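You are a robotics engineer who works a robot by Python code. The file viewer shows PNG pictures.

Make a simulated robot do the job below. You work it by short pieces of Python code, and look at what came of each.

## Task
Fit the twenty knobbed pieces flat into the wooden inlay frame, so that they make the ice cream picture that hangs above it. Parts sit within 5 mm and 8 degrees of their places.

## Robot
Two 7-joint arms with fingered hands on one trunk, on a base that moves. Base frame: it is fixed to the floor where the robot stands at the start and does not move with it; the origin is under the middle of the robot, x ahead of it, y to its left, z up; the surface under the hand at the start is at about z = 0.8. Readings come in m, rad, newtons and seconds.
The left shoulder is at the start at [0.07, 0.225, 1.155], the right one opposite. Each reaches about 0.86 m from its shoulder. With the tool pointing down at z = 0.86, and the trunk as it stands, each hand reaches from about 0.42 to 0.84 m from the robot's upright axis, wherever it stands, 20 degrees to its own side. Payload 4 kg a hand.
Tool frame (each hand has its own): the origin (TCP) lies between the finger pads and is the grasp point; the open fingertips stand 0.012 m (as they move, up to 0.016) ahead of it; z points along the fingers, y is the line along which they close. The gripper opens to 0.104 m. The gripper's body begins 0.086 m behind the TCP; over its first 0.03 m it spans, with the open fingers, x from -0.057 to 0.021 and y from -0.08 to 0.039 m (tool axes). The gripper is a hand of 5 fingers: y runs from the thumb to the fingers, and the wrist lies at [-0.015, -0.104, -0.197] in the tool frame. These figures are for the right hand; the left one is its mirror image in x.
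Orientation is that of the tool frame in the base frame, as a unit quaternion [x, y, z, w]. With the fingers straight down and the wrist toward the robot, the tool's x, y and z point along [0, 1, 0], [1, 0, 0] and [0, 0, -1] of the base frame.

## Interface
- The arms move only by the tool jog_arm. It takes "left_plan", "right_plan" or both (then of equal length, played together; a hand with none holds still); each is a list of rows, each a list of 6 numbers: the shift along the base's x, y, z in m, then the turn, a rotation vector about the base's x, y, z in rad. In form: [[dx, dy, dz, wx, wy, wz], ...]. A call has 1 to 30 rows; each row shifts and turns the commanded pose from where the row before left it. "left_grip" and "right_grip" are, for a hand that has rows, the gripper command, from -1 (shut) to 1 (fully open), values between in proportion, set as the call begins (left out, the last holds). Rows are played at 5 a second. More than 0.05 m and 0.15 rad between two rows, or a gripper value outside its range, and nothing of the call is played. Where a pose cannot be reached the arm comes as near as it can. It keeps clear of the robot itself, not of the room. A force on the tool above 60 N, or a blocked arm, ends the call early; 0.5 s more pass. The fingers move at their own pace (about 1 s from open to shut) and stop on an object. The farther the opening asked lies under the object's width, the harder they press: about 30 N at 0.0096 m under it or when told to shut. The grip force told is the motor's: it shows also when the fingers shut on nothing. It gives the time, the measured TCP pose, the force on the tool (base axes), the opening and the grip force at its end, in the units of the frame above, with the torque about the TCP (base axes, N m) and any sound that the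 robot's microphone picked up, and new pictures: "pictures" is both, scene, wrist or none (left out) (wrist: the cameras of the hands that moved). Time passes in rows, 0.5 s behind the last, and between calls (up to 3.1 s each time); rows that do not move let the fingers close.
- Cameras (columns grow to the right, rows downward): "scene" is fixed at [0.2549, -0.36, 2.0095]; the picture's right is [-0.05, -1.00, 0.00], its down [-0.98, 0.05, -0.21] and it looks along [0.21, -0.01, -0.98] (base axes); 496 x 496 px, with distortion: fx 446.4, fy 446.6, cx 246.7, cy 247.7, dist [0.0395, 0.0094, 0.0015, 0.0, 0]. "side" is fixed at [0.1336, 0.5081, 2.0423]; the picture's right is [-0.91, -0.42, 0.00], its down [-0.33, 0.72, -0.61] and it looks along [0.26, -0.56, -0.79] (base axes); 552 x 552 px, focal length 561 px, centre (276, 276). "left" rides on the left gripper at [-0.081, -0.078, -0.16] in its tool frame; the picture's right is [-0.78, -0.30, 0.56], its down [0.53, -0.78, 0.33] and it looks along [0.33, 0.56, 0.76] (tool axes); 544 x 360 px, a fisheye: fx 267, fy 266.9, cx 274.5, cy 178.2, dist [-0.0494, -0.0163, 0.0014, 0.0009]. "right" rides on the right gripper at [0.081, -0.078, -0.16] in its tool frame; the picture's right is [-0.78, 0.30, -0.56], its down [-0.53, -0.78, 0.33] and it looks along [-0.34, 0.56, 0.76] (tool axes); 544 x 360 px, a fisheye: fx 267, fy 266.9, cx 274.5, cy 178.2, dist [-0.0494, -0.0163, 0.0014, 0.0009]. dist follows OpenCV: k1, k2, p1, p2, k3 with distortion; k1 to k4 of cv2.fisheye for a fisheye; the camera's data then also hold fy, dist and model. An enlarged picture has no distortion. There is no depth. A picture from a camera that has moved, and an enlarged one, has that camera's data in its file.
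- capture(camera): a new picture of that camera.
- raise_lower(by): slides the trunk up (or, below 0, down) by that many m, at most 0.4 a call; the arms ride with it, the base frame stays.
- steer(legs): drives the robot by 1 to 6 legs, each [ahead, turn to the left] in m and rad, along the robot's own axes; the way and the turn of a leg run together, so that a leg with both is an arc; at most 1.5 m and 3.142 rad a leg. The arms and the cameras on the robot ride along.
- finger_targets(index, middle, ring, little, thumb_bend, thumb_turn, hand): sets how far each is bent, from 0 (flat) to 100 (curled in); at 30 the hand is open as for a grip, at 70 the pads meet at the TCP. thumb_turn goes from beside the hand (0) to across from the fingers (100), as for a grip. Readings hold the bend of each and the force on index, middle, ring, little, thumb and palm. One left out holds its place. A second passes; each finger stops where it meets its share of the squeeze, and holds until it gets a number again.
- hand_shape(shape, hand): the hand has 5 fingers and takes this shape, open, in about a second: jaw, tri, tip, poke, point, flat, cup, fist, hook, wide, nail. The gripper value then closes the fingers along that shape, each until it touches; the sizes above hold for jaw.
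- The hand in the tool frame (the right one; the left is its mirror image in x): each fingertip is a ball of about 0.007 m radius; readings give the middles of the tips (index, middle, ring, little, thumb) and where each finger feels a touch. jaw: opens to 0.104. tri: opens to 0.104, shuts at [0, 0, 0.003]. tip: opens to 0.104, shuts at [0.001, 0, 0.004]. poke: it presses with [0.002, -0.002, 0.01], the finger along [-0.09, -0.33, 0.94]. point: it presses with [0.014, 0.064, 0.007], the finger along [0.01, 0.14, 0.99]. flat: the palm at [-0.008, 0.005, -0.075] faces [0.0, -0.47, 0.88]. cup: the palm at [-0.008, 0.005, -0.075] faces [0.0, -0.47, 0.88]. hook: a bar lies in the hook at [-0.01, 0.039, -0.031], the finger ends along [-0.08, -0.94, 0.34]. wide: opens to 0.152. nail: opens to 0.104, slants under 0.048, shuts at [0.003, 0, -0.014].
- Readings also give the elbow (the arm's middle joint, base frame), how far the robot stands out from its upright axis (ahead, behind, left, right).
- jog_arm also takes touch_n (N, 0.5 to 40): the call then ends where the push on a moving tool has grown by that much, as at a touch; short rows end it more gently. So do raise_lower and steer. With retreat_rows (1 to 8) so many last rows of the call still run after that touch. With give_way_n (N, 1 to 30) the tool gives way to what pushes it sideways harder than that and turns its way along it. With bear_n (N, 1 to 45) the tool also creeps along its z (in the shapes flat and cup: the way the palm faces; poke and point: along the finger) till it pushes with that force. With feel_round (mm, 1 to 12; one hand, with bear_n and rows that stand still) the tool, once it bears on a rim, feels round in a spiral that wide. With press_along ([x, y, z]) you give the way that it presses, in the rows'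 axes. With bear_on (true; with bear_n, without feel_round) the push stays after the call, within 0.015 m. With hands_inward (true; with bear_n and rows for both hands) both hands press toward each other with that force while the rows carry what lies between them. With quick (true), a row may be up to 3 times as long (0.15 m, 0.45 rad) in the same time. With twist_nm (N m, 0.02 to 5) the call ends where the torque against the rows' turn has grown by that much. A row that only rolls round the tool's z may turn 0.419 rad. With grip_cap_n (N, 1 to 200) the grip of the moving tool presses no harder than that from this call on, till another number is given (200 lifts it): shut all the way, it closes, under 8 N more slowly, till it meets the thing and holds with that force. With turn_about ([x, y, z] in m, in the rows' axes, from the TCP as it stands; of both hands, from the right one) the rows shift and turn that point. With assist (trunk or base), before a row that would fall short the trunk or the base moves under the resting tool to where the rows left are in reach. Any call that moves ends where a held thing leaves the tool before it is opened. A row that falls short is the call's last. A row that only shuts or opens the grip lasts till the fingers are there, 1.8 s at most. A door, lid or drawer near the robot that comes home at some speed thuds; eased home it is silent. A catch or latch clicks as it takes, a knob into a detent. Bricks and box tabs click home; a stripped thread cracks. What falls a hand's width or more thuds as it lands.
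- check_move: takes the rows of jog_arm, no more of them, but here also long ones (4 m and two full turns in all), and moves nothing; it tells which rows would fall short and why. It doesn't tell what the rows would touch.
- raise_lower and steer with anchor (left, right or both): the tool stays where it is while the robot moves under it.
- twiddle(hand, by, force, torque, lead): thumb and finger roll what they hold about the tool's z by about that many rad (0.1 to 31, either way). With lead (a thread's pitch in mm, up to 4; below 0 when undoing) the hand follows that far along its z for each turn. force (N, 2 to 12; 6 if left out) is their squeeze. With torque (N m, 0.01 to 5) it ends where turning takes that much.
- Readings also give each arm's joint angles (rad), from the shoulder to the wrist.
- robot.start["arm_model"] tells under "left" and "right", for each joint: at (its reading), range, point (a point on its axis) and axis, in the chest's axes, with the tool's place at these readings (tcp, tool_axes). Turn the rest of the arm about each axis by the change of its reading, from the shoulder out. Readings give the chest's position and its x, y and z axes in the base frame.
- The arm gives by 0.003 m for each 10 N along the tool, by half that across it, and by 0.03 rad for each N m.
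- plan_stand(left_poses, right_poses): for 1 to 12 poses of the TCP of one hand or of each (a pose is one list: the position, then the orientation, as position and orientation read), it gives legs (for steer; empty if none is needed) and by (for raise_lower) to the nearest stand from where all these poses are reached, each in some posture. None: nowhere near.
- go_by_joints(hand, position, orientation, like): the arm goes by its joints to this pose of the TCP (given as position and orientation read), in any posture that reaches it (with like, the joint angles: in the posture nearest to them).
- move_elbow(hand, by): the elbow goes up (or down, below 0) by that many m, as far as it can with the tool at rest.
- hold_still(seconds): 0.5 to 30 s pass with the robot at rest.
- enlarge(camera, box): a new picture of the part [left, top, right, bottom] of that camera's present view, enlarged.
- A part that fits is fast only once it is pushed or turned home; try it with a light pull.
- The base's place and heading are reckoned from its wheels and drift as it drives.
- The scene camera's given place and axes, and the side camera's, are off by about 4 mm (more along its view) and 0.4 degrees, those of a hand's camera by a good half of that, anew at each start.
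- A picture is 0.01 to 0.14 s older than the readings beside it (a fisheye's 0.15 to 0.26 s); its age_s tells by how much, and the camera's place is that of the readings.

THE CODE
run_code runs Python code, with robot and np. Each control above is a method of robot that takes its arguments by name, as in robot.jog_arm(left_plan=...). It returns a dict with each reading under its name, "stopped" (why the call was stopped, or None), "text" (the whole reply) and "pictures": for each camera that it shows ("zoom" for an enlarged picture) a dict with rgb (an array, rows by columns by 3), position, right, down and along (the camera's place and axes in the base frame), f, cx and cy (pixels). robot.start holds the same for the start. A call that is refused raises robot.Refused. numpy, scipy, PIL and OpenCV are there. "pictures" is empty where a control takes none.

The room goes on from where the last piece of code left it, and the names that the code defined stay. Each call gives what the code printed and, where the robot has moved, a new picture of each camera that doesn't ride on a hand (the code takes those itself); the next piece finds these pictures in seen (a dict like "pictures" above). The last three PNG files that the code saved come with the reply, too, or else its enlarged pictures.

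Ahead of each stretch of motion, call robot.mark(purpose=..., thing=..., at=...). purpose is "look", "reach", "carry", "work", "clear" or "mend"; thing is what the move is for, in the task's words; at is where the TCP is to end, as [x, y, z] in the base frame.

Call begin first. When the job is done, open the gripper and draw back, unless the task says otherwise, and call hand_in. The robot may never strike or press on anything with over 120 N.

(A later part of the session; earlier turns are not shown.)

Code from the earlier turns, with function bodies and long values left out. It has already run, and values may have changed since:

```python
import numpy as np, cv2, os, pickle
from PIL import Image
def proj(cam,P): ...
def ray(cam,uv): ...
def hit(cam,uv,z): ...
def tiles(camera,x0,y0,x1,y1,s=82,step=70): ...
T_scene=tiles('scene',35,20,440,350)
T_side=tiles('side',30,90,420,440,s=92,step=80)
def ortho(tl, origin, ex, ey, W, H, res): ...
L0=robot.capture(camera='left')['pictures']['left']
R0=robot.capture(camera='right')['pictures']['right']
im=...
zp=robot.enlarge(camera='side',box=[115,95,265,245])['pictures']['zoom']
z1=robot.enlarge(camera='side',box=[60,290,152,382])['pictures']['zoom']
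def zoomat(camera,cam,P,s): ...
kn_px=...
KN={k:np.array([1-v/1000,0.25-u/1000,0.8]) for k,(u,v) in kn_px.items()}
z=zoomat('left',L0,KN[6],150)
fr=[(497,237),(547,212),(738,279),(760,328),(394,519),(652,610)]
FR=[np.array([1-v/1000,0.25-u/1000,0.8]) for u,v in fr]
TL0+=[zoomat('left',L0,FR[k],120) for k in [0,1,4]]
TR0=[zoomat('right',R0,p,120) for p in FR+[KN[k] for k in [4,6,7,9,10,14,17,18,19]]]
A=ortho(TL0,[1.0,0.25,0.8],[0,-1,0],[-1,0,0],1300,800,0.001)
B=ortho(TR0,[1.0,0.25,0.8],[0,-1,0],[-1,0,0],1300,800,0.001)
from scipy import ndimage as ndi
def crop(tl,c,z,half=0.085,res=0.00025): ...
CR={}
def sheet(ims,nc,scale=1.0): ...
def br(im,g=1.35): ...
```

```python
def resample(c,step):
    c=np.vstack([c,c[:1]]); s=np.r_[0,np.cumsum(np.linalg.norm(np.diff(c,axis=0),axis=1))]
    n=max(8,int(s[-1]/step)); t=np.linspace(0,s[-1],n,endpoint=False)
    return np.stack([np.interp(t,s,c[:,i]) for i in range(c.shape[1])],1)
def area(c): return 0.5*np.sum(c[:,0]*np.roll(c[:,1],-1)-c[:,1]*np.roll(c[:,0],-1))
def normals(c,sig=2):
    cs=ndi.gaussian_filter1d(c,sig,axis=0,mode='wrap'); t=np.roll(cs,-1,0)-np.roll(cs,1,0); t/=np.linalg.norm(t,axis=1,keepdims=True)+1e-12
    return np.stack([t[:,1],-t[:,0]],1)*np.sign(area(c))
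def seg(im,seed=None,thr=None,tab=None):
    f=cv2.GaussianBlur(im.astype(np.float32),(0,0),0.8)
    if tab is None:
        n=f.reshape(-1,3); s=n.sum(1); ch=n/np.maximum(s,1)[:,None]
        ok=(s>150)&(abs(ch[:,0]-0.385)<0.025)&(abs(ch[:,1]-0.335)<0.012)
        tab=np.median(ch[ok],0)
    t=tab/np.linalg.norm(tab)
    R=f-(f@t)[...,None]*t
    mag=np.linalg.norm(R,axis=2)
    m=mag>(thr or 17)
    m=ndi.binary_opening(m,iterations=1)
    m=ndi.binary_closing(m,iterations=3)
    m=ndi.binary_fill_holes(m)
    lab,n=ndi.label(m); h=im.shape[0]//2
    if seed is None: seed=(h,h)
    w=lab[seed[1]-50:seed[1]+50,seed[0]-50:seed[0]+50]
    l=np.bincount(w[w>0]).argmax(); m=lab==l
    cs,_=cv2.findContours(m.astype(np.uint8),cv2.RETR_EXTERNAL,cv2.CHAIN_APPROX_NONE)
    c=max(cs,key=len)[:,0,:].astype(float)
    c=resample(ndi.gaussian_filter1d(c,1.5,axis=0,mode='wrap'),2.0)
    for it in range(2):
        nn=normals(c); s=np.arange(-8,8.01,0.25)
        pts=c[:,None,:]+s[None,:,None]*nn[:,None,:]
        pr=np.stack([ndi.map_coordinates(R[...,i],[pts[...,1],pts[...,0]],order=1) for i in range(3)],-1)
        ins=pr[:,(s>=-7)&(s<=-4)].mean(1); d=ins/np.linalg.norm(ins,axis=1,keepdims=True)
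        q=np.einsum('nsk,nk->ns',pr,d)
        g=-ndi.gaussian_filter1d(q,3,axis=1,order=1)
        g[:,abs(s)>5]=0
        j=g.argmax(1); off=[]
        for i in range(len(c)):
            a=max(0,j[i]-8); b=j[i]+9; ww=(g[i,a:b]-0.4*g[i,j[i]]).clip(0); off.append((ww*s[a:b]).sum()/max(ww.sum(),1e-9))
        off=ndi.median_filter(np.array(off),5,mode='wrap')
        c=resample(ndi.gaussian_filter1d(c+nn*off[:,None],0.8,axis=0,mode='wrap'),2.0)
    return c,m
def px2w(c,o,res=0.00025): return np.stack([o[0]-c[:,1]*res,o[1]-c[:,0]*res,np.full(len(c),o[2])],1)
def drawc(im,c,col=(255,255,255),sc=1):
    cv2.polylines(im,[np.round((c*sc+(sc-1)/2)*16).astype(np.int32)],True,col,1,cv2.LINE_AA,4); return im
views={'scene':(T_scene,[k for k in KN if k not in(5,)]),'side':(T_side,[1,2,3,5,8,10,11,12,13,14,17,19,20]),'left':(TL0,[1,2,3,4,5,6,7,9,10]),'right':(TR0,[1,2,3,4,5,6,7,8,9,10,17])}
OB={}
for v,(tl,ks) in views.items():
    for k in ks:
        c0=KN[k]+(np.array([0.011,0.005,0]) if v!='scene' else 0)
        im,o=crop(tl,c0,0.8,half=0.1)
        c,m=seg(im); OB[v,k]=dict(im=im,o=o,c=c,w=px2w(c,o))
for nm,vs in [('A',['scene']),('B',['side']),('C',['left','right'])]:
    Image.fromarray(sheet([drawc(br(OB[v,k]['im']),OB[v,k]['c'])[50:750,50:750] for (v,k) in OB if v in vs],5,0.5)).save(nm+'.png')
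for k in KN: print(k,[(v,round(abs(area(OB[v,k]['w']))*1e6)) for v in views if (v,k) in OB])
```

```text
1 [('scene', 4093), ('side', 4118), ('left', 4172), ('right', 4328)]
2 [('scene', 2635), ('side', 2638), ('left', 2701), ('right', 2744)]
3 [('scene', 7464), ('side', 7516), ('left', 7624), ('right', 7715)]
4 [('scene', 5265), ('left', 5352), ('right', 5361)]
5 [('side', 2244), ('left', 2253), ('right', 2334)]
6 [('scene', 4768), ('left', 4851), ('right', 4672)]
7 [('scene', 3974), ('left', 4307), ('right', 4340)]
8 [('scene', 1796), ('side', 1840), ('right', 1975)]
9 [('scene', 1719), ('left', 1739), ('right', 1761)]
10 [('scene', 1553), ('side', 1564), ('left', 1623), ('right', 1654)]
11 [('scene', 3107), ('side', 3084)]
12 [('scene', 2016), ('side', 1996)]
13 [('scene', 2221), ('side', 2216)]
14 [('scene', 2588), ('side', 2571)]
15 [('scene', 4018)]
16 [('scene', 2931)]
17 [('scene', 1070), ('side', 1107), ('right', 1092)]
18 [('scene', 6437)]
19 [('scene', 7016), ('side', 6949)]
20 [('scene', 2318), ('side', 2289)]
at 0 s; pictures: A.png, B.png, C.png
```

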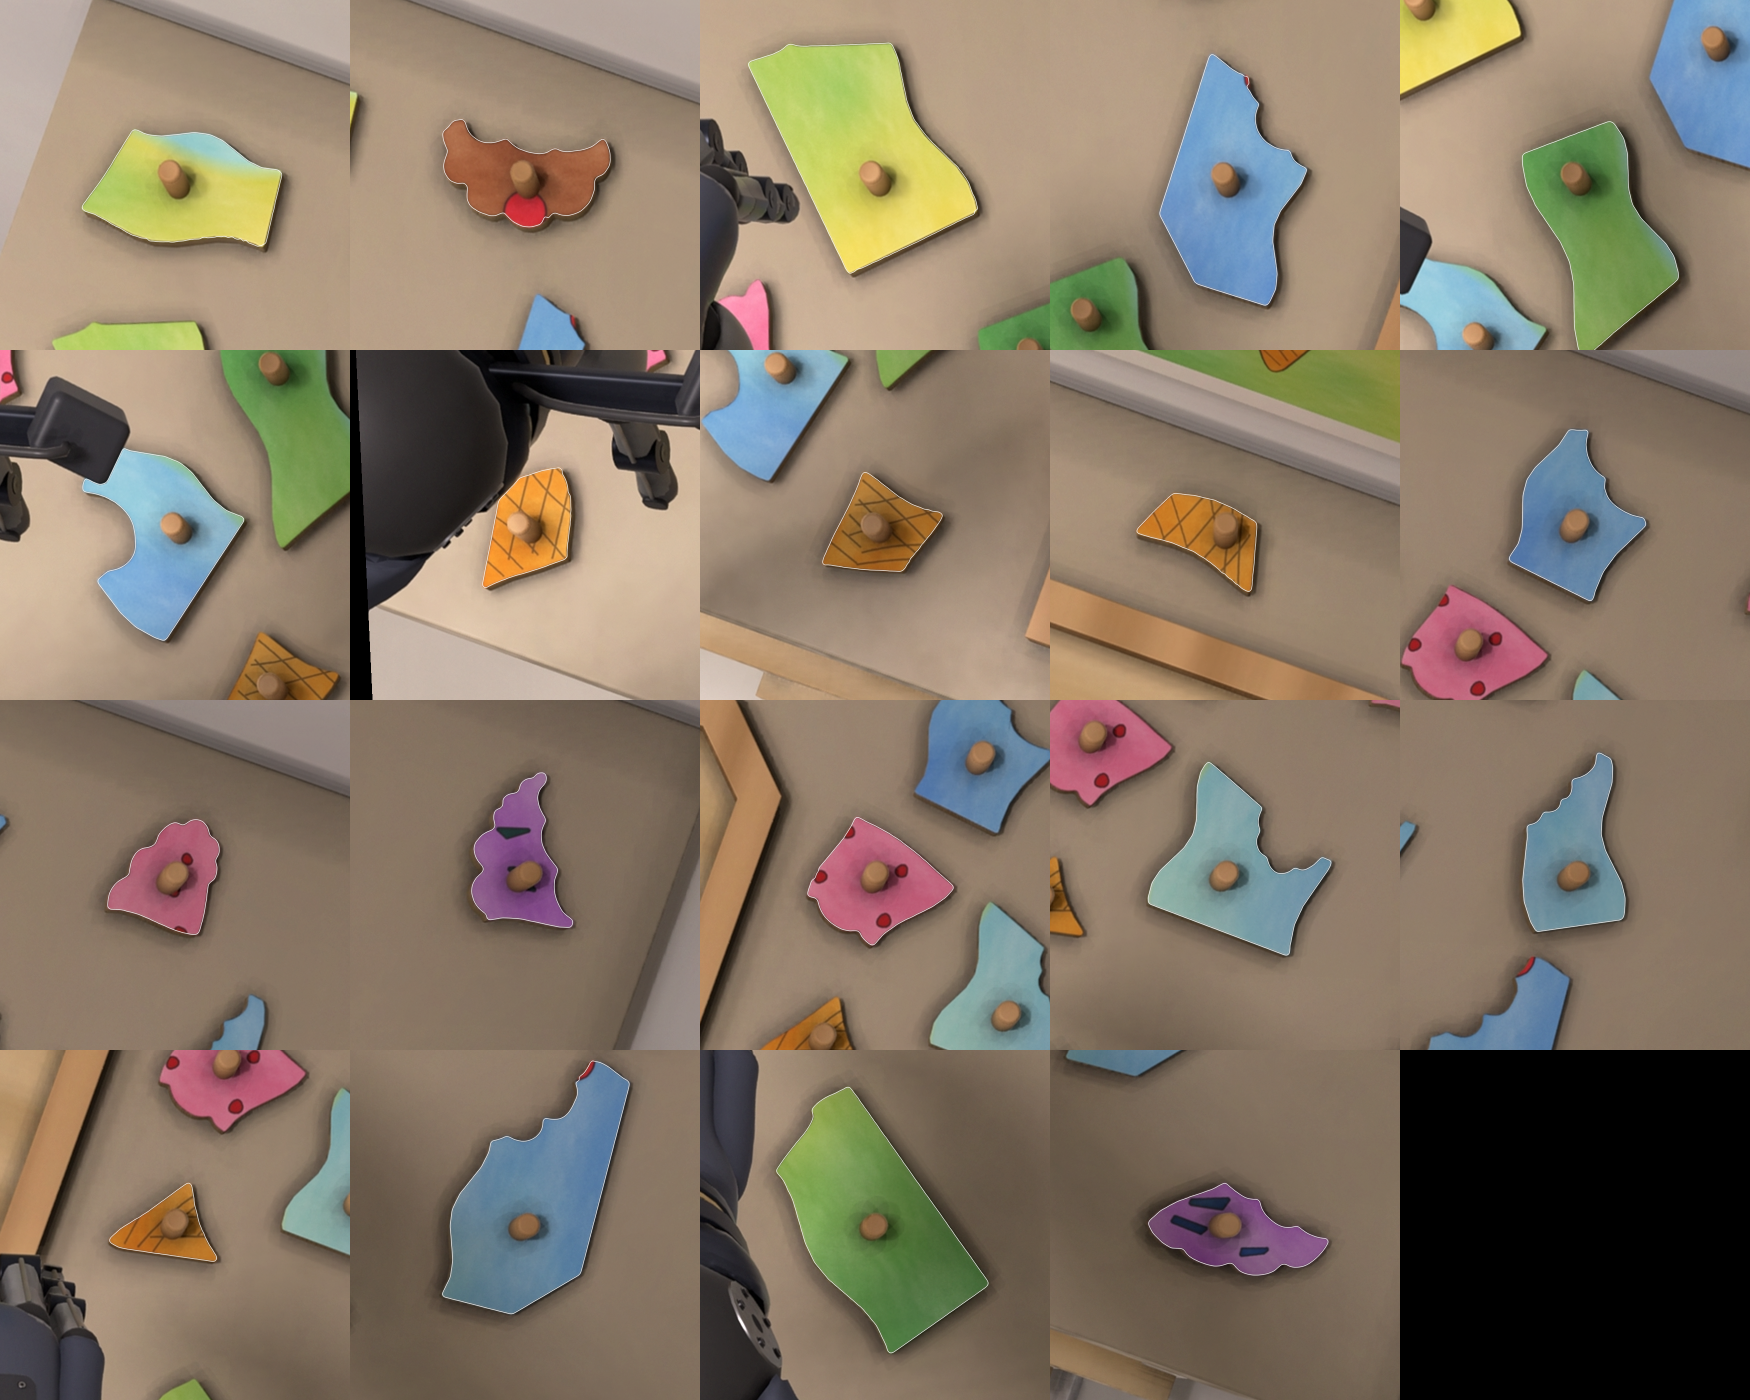

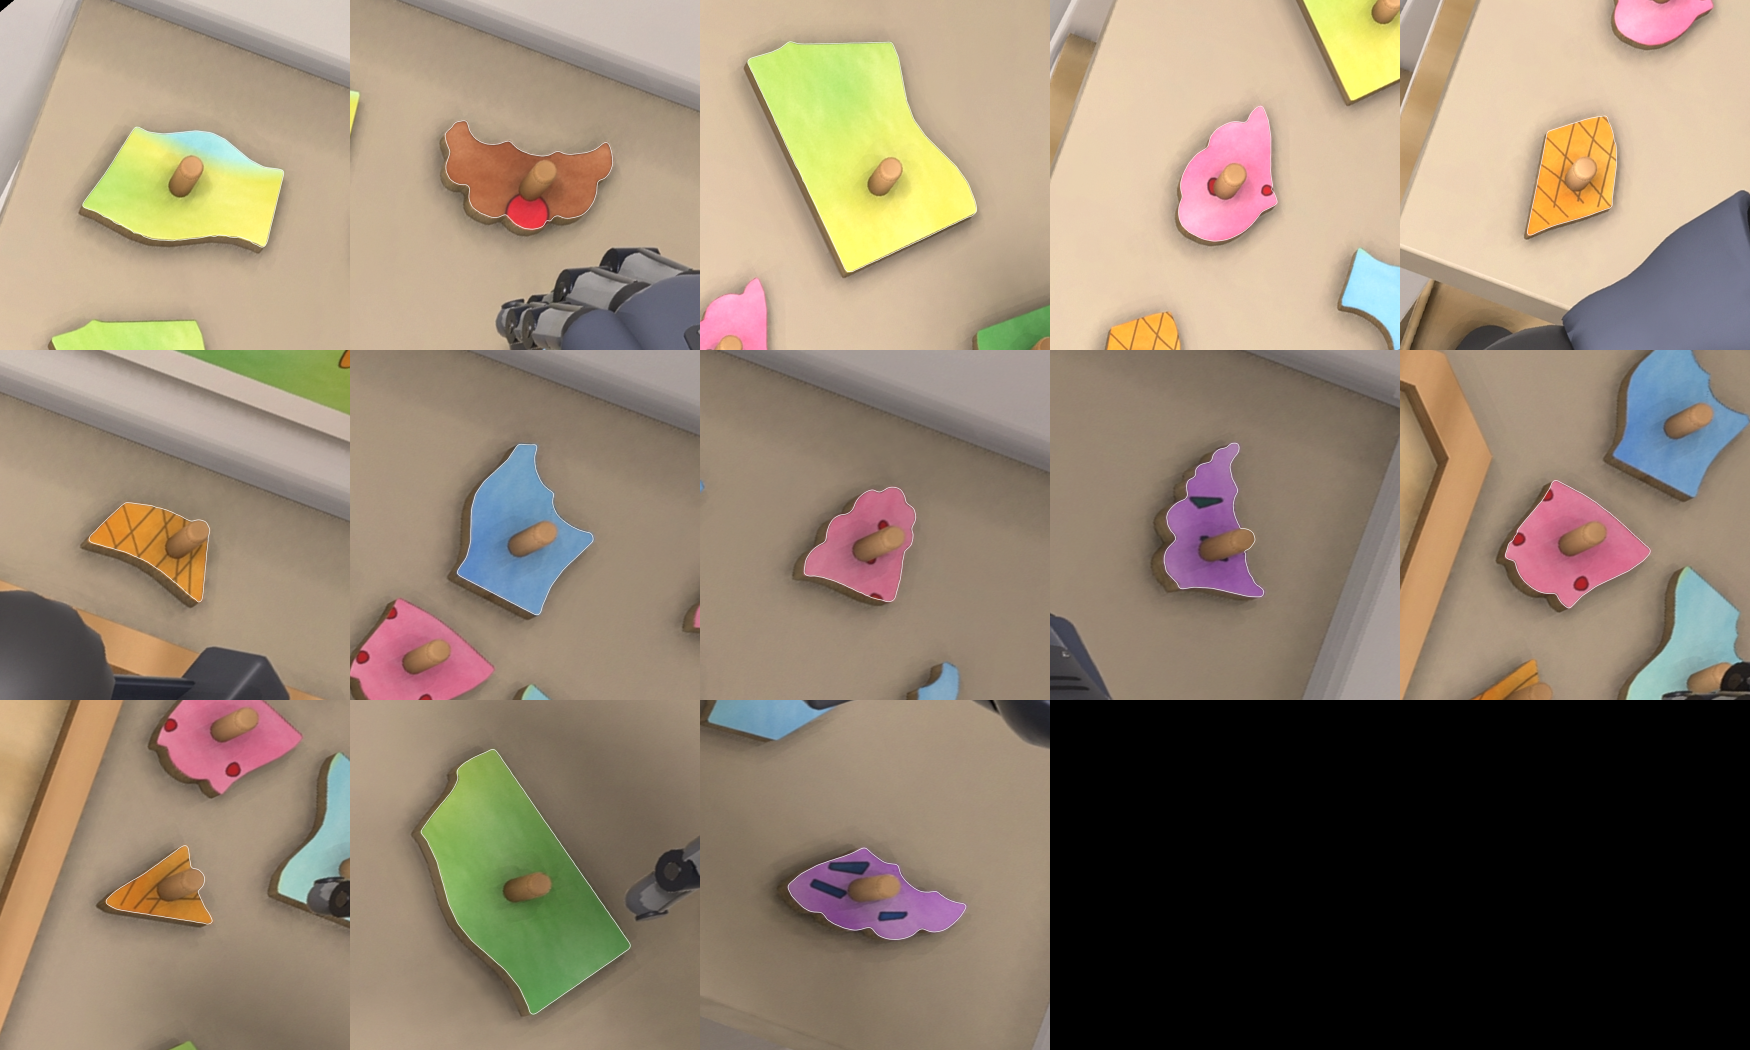

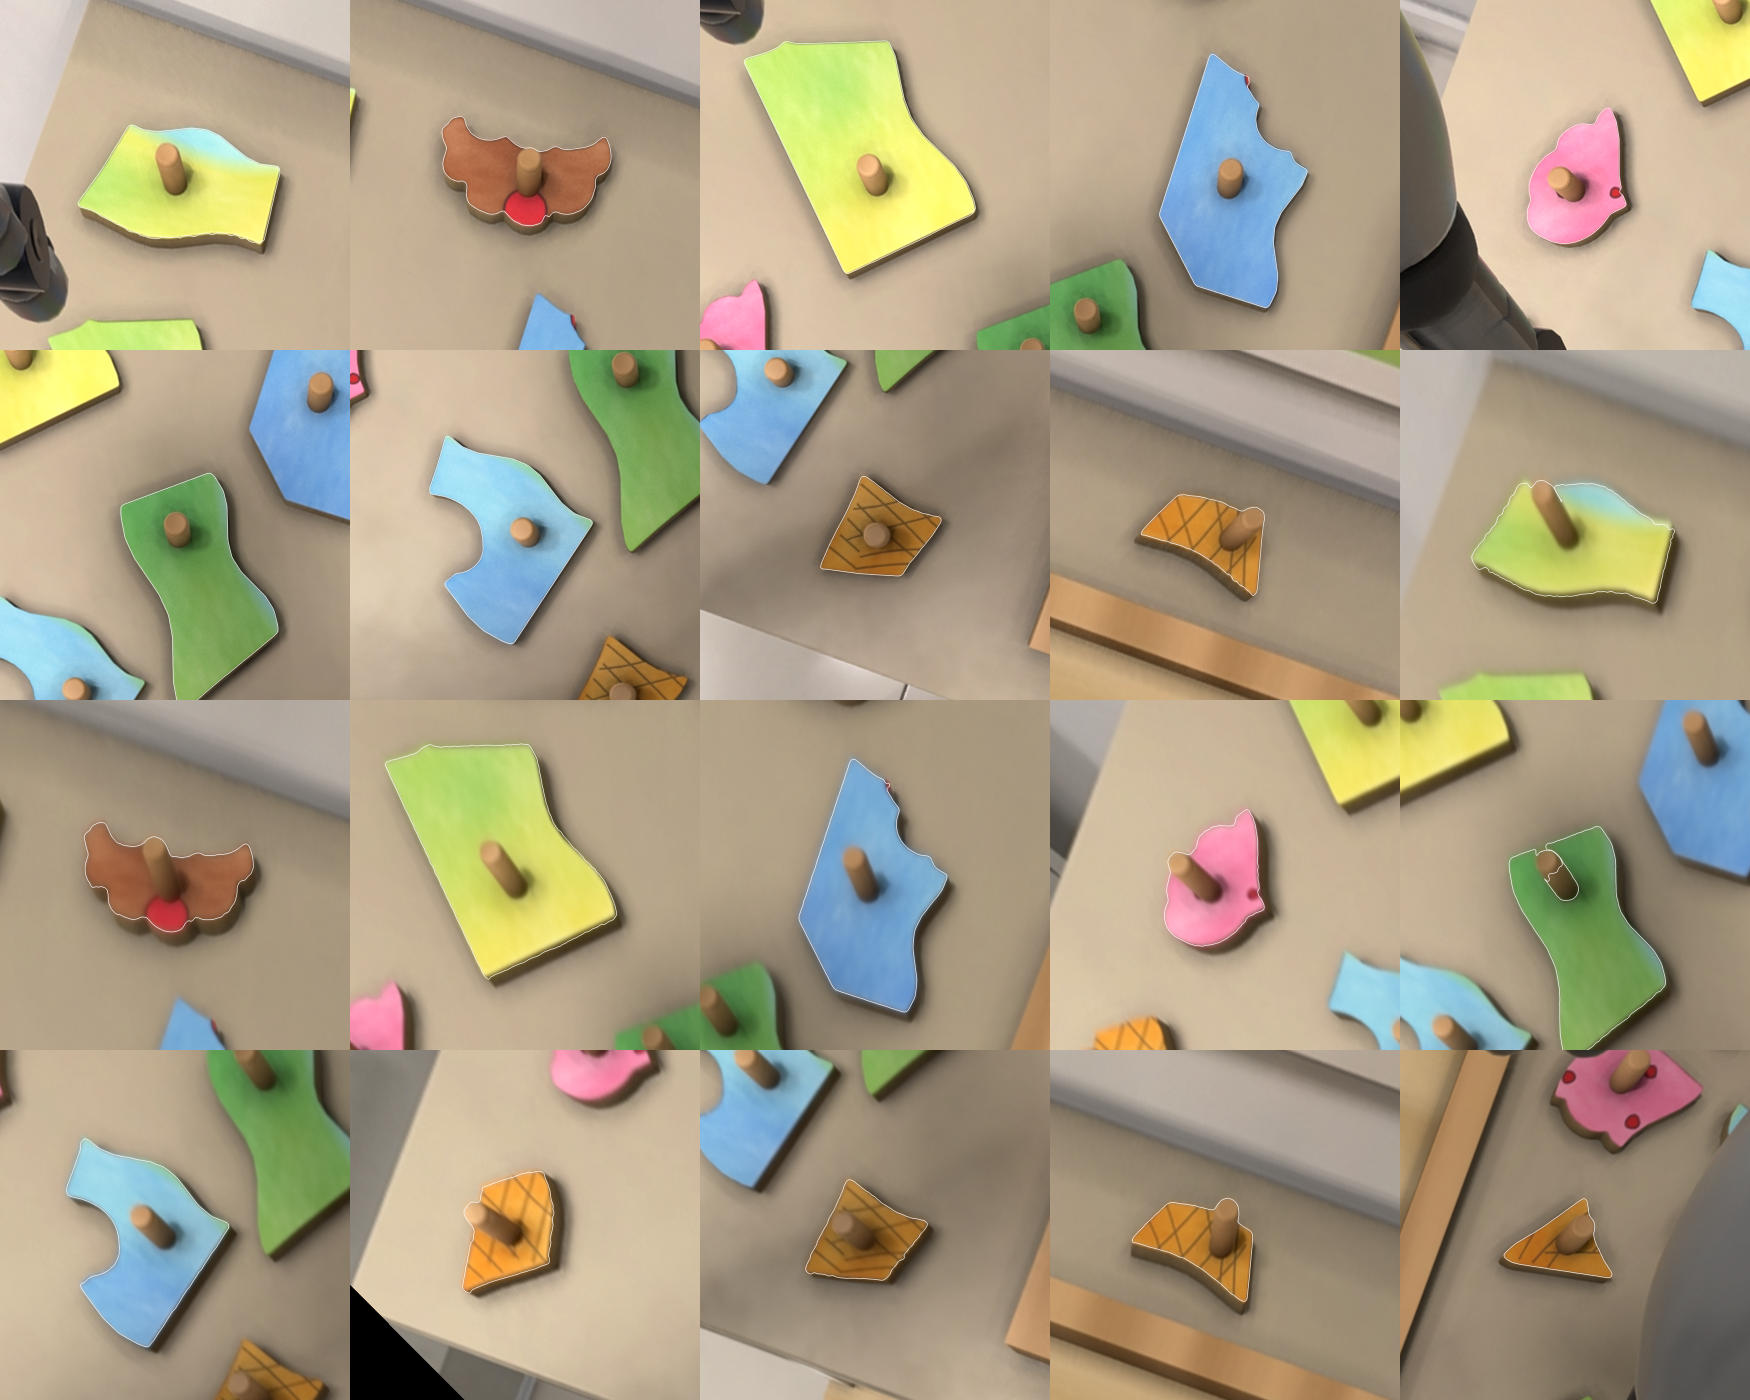

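```python
from scipy.spatial.transform import Rotation as Rot
from scipy.spatial import cKDTree
from scipy.optimize import least_squares
cam0={'scene':T_scene[0],'side':T_side[0],'left':TL0[0],'right':TR0[0]}
vn=['scene','side','left','right']
def reproj(v,w,x,z):
    p=cam0[v]['position']; d=Rot.from_rotvec(x[3:6]).apply(w-p); p2=p+x[:3]
    return (p2+d*((z-p2[2])/d[:,2])[:,None])[:,:2]
bad={('scene',7),('right',6),('right',8),('right',1)}
pairs=[]
for k in KN:
    vs=[v for v in vn if (v,k) in OB and (v,k) not in bad]
    for v in vs[1:]: pairs.append((k,vs[0],v))
x=np.zeros(25); x[24]=0.8; x[0:2]=[0.011,0.005]
sig=np.r_[[.003,.003,.005,.005,.005,.005]*2,[.002,.002,.002,.004,.004,.004]*2]
for it in range(12):
    cor=[]
    for k,a,b in pairs:
        ia,ib=vn.index(a),vn.index(b)
        A_=reproj(a,OB[a,k]['w'],x[6*ia:6*ia+6],x[24]); B_=reproj(b,OB[b,k]['w'][::4],x[6*ib:6*ib+6],x[24])
        sh=(A_.mean(0)-B_.mean(0)) if it<2 else 0
        d,j=cKDTree(A_).query(B_+sh); cor.append((j,normals(A_)[j]))
    def res(x):
        out=[]
        for (k,a,b),(j,n) in zip(pairs,cor):
            ia,ib=vn.index(a),vn.index(b)
            A_=reproj(a,OB[a,k]['w'][j],x[6*ia:6*ia+6],x[24]); B_=reproj(b,OB[b,k]['w'][::4],x[6*ib:6*ib+6],x[24])
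            e=((B_-A_)*n).sum(1)/0.0003
            if it>=2: e=np.sign(e)*np.sqrt(np.log1p(e*e))
            out.append(e*(0.15 if b=='right' else 0.3))
        return np.r_[np.concatenate(out),x[:24]/sig]
    s=least_squares(res,x,x_scale=0.001); x=s.x
print(np.round(x[:24].reshape(4,6)*1000,2),x[24])
cov=np.linalg.inv(s.jac.T@s.jac); print(np.round(np.sqrt(np.diag(cov))*1000,2))
for (k,a,b),(j,n) in zip(pairs,cor):
    ia,ib=vn.index(a),vn.index(b)
    A_=reproj(a,OB[a,k]['w'][j],x[6*ia:6*ia+6],x[24]); B_=reproj(b,OB[b,k]['w'][::4],x[6*ib:6*ib+6],x[24])
    e=((B_-A_)*n).sum(1)*1000; print(k,a,b,'med %.2f mad %.2f'%(np.median(e),np.median(abs(e))))
XC=x.copy()
```

```text
[[ 1.98 -0.5  -1.84  9.76 -2.9  -6.06]
 [-1.91 -1.15  1.21  0.13  0.78  1.98]
 [-1.24  2.14  1.72  3.1   2.9  -4.76]
 [ 1.21 -1.41 -1.62  1.98 -3.78  1.19]] 0.8054000007986826
[1.57 1.53 2.43 0.6  1.04 1.92 1.87 2.24 2.57 0.5  0.55 1.91 1.32 1.26
 1.38 0.67 1.02 1.94 1.29 1.39 1.39 0.99 0.94 1.99 2.03]
1 scene side med -0.04 mad 0.08
1 scene left med -0.03 mad 0.07
2 scene side med -0.07 mad 0.09
2 scene left med 0.01 mad 0.05
2 scene right med 0.04 mad 0.12
3 scene side med -0.05 mad 0.12
3 scene left med 0.00 mad 0.08
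3 scene right med 0.14 mad 0.20
4 scene left med -0.07 mad 0.07
4 scene right med 0.03 mad 0.06
5 side left med -0.04 mad 0.05
5 side right med 0.10 mad 0.14
6 scene left med -0.00 mad 0.04
7 left right med 0.04 mad 0.09
8 scene side med -0.04 mad 0.06
9 scene left med -0.02 mad 0.05
9 scene right med 0.03 mad 0.21
10 scene side med -0.09 mad 0.11
10 scene left med -0.08 mad 0.16
10 scene right med -0.09 mad 0.14
11 scene side med -0.01 mad 0.04
12 scene side med -0.01 mad 0.07
13 scene side med 0.01 mad 0.06
14 scene side med -0.00 mad 0.05
17 scene side med -0.02 mad 0.07
17 scene right med -0.04 mad 0.06
19 scene side med -0.03 mad 0.06
20 scene side med 0.01 mad 0.04
at 0 s; pictures: none, as the robot has not moved
```

```python
def fixc(c,x):
    c=dict(c); R=Rot.from_rotvec(x[3:6])
    c['position']=c['position']+x[:3]
    for a in('right','down','along'): c[a]=R.apply(c[a])
    return c
XV={v:XC[6*i:6*i+6].copy() for i,v in enumerate(vn)}; ZT=XC[24]
TT={v:[fixc(c,XV[v]) for c in views[v][0]] for v in vn}
PC={}
for k in KN:
    v={5:'side',7:'left',8:'side'}.get(k,'scene')
    PC[k]=reproj(v,OB[v,k]['w'],XV[v],ZT)
    KN[k]=np.r_[reproj('scene',KN[k][None],XV['scene'],ZT)[0],ZT]
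# frame views
FRc=np.array([reproj('scene',p[None],XV['scene'],ZT)[0] for p in FR]); print(FRc)
ims=[]
for v,i in [('scene',1),('side',3),('right',1),('left',4),('side',5),('scene',4)]:
    im,o=crop(TT[v],FRc[i],ZT,half=0.05,res=0.0002); ims.append(br(im))
Image.fromarray(sheet(ims,3)).save('A.png')
ims=[]
for v,k in [('scene',4),('left',4),('right',4),('side',11),('side',19),('scene',19)]:
    im,o=crop(TT[v],KN[k],ZT,half=0.025,res=0.0001); ims.append(br(im))
Image.fromarray(sheet(ims,3)).save('B.png')
```

```text
[[ 0.76723471 -0.23926391]
 [ 0.7916529  -0.28924537]
 [ 0.72298931 -0.47883032]
 [ 0.67402275 -0.50036301]
 [ 0.48697659 -0.13492145]
 [ 0.39444075 -0.39133876]]
at 0 s; pictures: A.png, B.png
```

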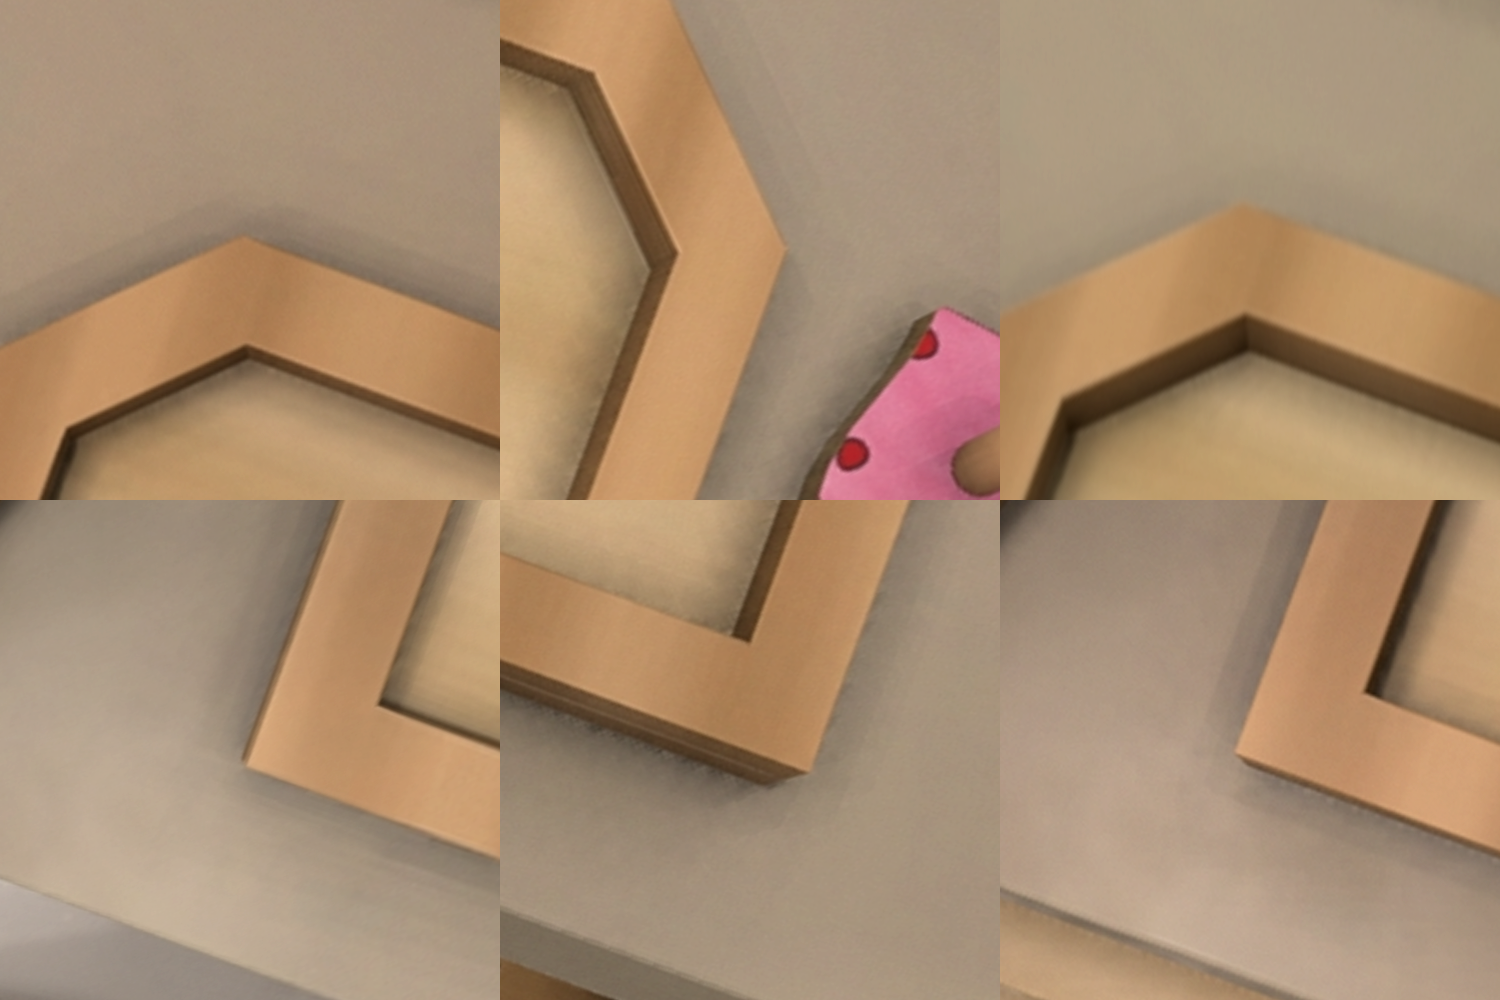

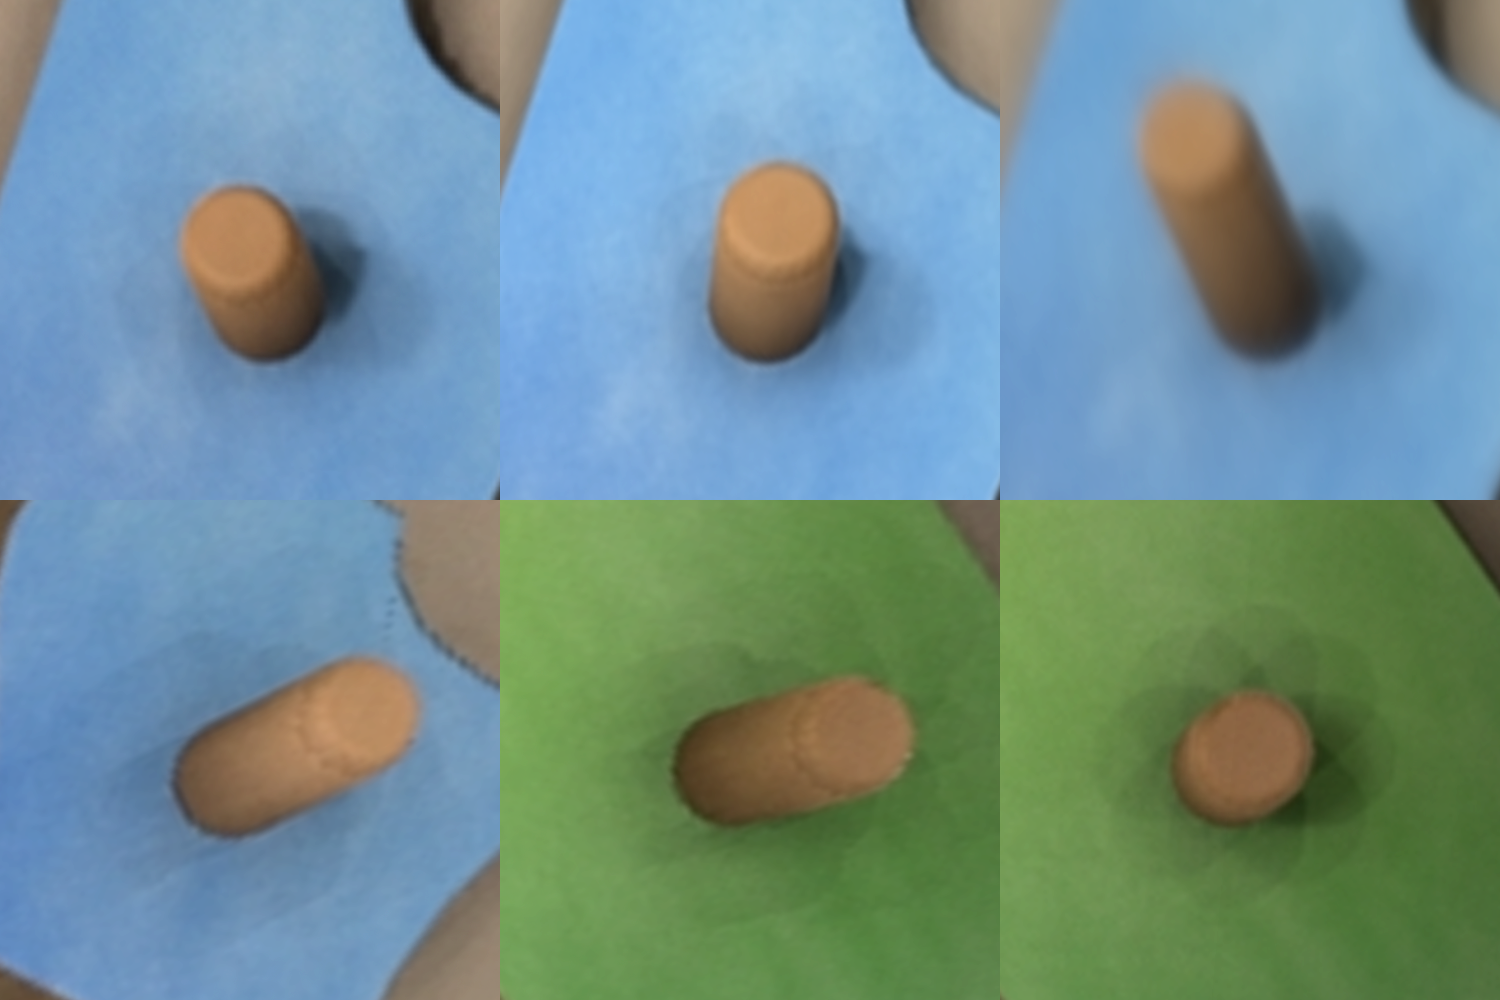

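```python
def sil(cam_p,c,r,h,z0,n=72):
    s=(cam_p[2]-z0)/(cam_p[2]-z0-h); ct=cam_p[:2]+(c-cam_p[:2])*s
    a=np.linspace(0,2*np.pi,n,endpoint=False); N=np.stack([np.cos(a),np.sin(a)],1)
    d=ct-c; top=(N@d+r*(s-1))>0
    P=np.where(top[:,None],ct+N*r*s,c+N*r)
    L=np.linalg.norm(d); e=np.array([-d[1],d[0]])/L; m=int(L/0.0005)
    ts=np.linspace(0,1,m+2)[1:-1]
    for sg in(1,-1):
        P=np.vstack([P,c+ts[:,None]*d+sg*e*(r*(1+(s-1)*ts))[:,None]]); N=np.vstack([N,np.tile(sg*e,(len(ts),1))])
    return P,N
def knobfit(k,vs,r=0.0059,h=0.0148,free=False):
    data=[]
    for v in vs:
        im,o=crop(TT[v],KN[k],ZT,half=0.03,res=0.0002)
        f=np.log(im.astype(np.float32)+15); f=np.dstack([(f[...,0]-f[...,1])*2,(f[...,1]-f[...,2])*1.5,f.mean(2)*0.7])
        gx=np.dstack([ndi.gaussian_filter(f[...,i],1.3,order=(0,1)) for i in range(3)]); gy=np.dstack([ndi.gaussian_filter(f[...,i],1.3,order=(1,0)) for i in range(3)])
        data.append((TT[v][0]['position'],o,gx,gy,im))
    def score(c,r,h):
        t=0
        for p,o,gx,gy,im in data:
            P,N=sil(p,c,r,h,ZT); u=(o[1]-P[:,1])/0.0002; w=(o[0]-P[:,0])/0.0002
            g=np.stack([ndi.map_coordinates(gx[...,i],[w,u],order=1)*-N[:,1]+ndi.map_coordinates(gy[...,i],[w,u],order=1)*-N[:,0] for i in range(3)],1)
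            t+=np.sqrt(np.linalg.norm(g,axis=1)).mean()
        return t
    from scipy.optimize import minimize
    g=np.arange(-0.008,0.0081,0.0005); best=max(((score(KN[k][:2]+[a,b],r,h),a,b) for a in g for b in g))
    c=KN[k][:2]+best[1:]
    if free:
        s=minimize(lambda q:-score(c+q[:2]*1e-3,r+q[2]*1e-3,h+q[3]*1e-3),np.zeros(4),method='Nelder-Mead',options=dict(initial_simplex=np.vstack([np.zeros(4),np.eye(4)*0.3])))
        print(k,r+s.x[2]*1e-3,h+s.x[3]*1e-3)
    else:
        s=minimize(lambda q:-score(c+q[:2]*1e-3,r,h),np.zeros(2),method='Nelder-Mead',options=dict(initial_simplex=np.vstack([np.zeros(2),np.eye(2)*0.3])))
    c=c+s.x[:2]*1e-3
    p,o,gx,gy,im=data[0]; P,N=sil(p,c,r,h,ZT); im=br(im)
    for q in P: cv2.circle(im,(int(round((o[1]-q[1])/0.0002)),int(round((o[0]-q[0])/0.0002))),0,(255,255,255),-1)
    return c,im
for k in [3,4,11,19,14]: knobfit(k,[v for v in ['scene','side','left'] if (v,k) in OB],free=True)
KB={}; ims=[]
for k in KN:
    KB[k],im=knobfit(k,[v for v in ['scene','side','left'] if (v,k) in OB]); ims.append(im)
Image.fromarray(sheet(ims,5)).save('A.png')
print({k:np.round(KB[k],4).tolist() for k in KB})
```

```text
3 0.005826894445685891 0.013851150139572832
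4 0.005822393023311194 0.013367789626125393
11 0.005859989438928476 0.013940381361741826
19 0.005939962259162487 0.014140293971212034
14 0.005867460465875748 0.013689782024466282
{1: [0.9237, 0.018], 2: [0.8833, -0.1187], 3: [0.7859, 0.0162], 4: [0.7639, -0.1312], 5: [0.6984, 0.0948], 6: [0.6977, -0.0616], 7: [0.6189, -0.0125], 8: [0.6049, 0.1368], 9: [0.5394, -0.0596], 10: [0.8063, -0.3969], 11: [0.689, -0.5987], 12: [0.6612, -0.7157], 13: [0.5736, -0.8644], 14: [0.6307, -0.5464], 15: [0.5613, -0.6106], 16: [0.5424, -0.7411], 17: [0.5513, -0.5201], 18: [0.4212, -0.6865], 19: [0.4055, -0.5414], 20: [0.3044, -0.7234]}
at 0 s; pictures: A.png
```

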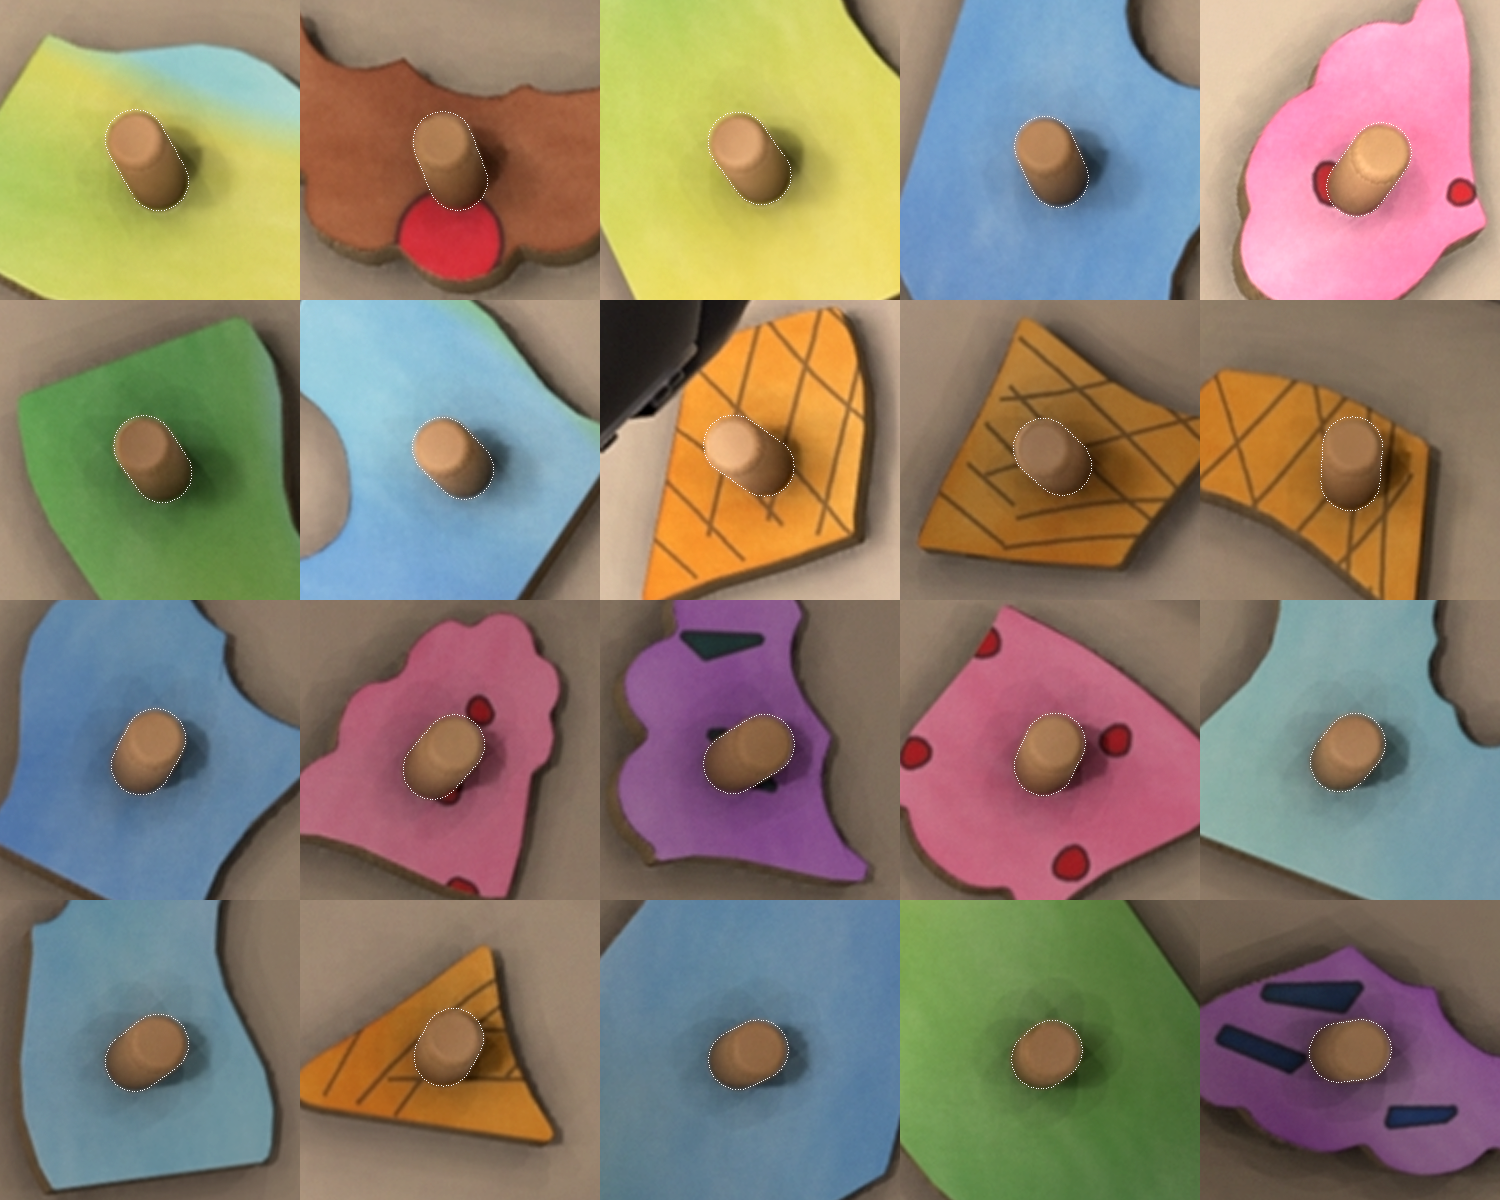

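```python
def samp(tl,P,best=False):
    acc=np.zeros(P.shape[:-1]+(3,)); w=np.zeros(P.shape[:-1])
    for c in tl:
        uv=proj(c,P); h,wd=c['rgb'].shape[:2]
        ww=np.minimum(np.minimum(uv[...,0]-1,wd-2-uv[...,0]),np.minimum(uv[...,1]-1,h-2-uv[...,1])).clip(0,40)
        if ww.max()==0: continue
        im=np.stack([ndi.map_coordinates(c['rgb'][...,i].astype(np.float32),[uv[...,1],uv[...,0]],order=1) for i in range(3)],-1)
        acc+=im*ww[...,None]; w+=ww
    return acc/np.maximum(w,1e-6)[...,None]
# first guess of the rim height and inner corners
def tri(obs):
    A=np.zeros((3,3)); b=np.zeros(3)
    for p,w in obs:
        d=(w-p)/np.linalg.norm(w-p); M=np.eye(3)-np.outer(d,d); A+=M; b+=M@p
    return np.linalg.solve(A,b)
def cp(v,i,u,w): return (TT[v][0]['position'],np.array([FRc[i][0]+0.05-w*0.0002,FRc[i][1]+0.05-u*0.0002,ZT]))
print(tri([cp('scene',1,247,345),cp('right',1,246,314)]),tri([cp('scene',1,247,360),cp('right',1,247,351)]),tri([cp('left',4,379,204),cp('scene',4,364,192)]))
ZR=0.8105
for v in vn:
    im=ortho(TT[v],[0.82,-0.11,ZR],[0,-1,0],[-1,0,0],840,900,0.0005)
    globals()['fr_'+v]=im
Image.fromarray(sheet([br(globals()['fr_'+v]) for v in vn],2,0.9)).save('B.png')
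```

```text
[ 0.76879051 -0.28913559  0.81440385] [ 0.76851033 -0.28882028  0.8080787 ] [ 0.49684229 -0.15930512  0.81440099]
at 0 s; pictures: B.png
```

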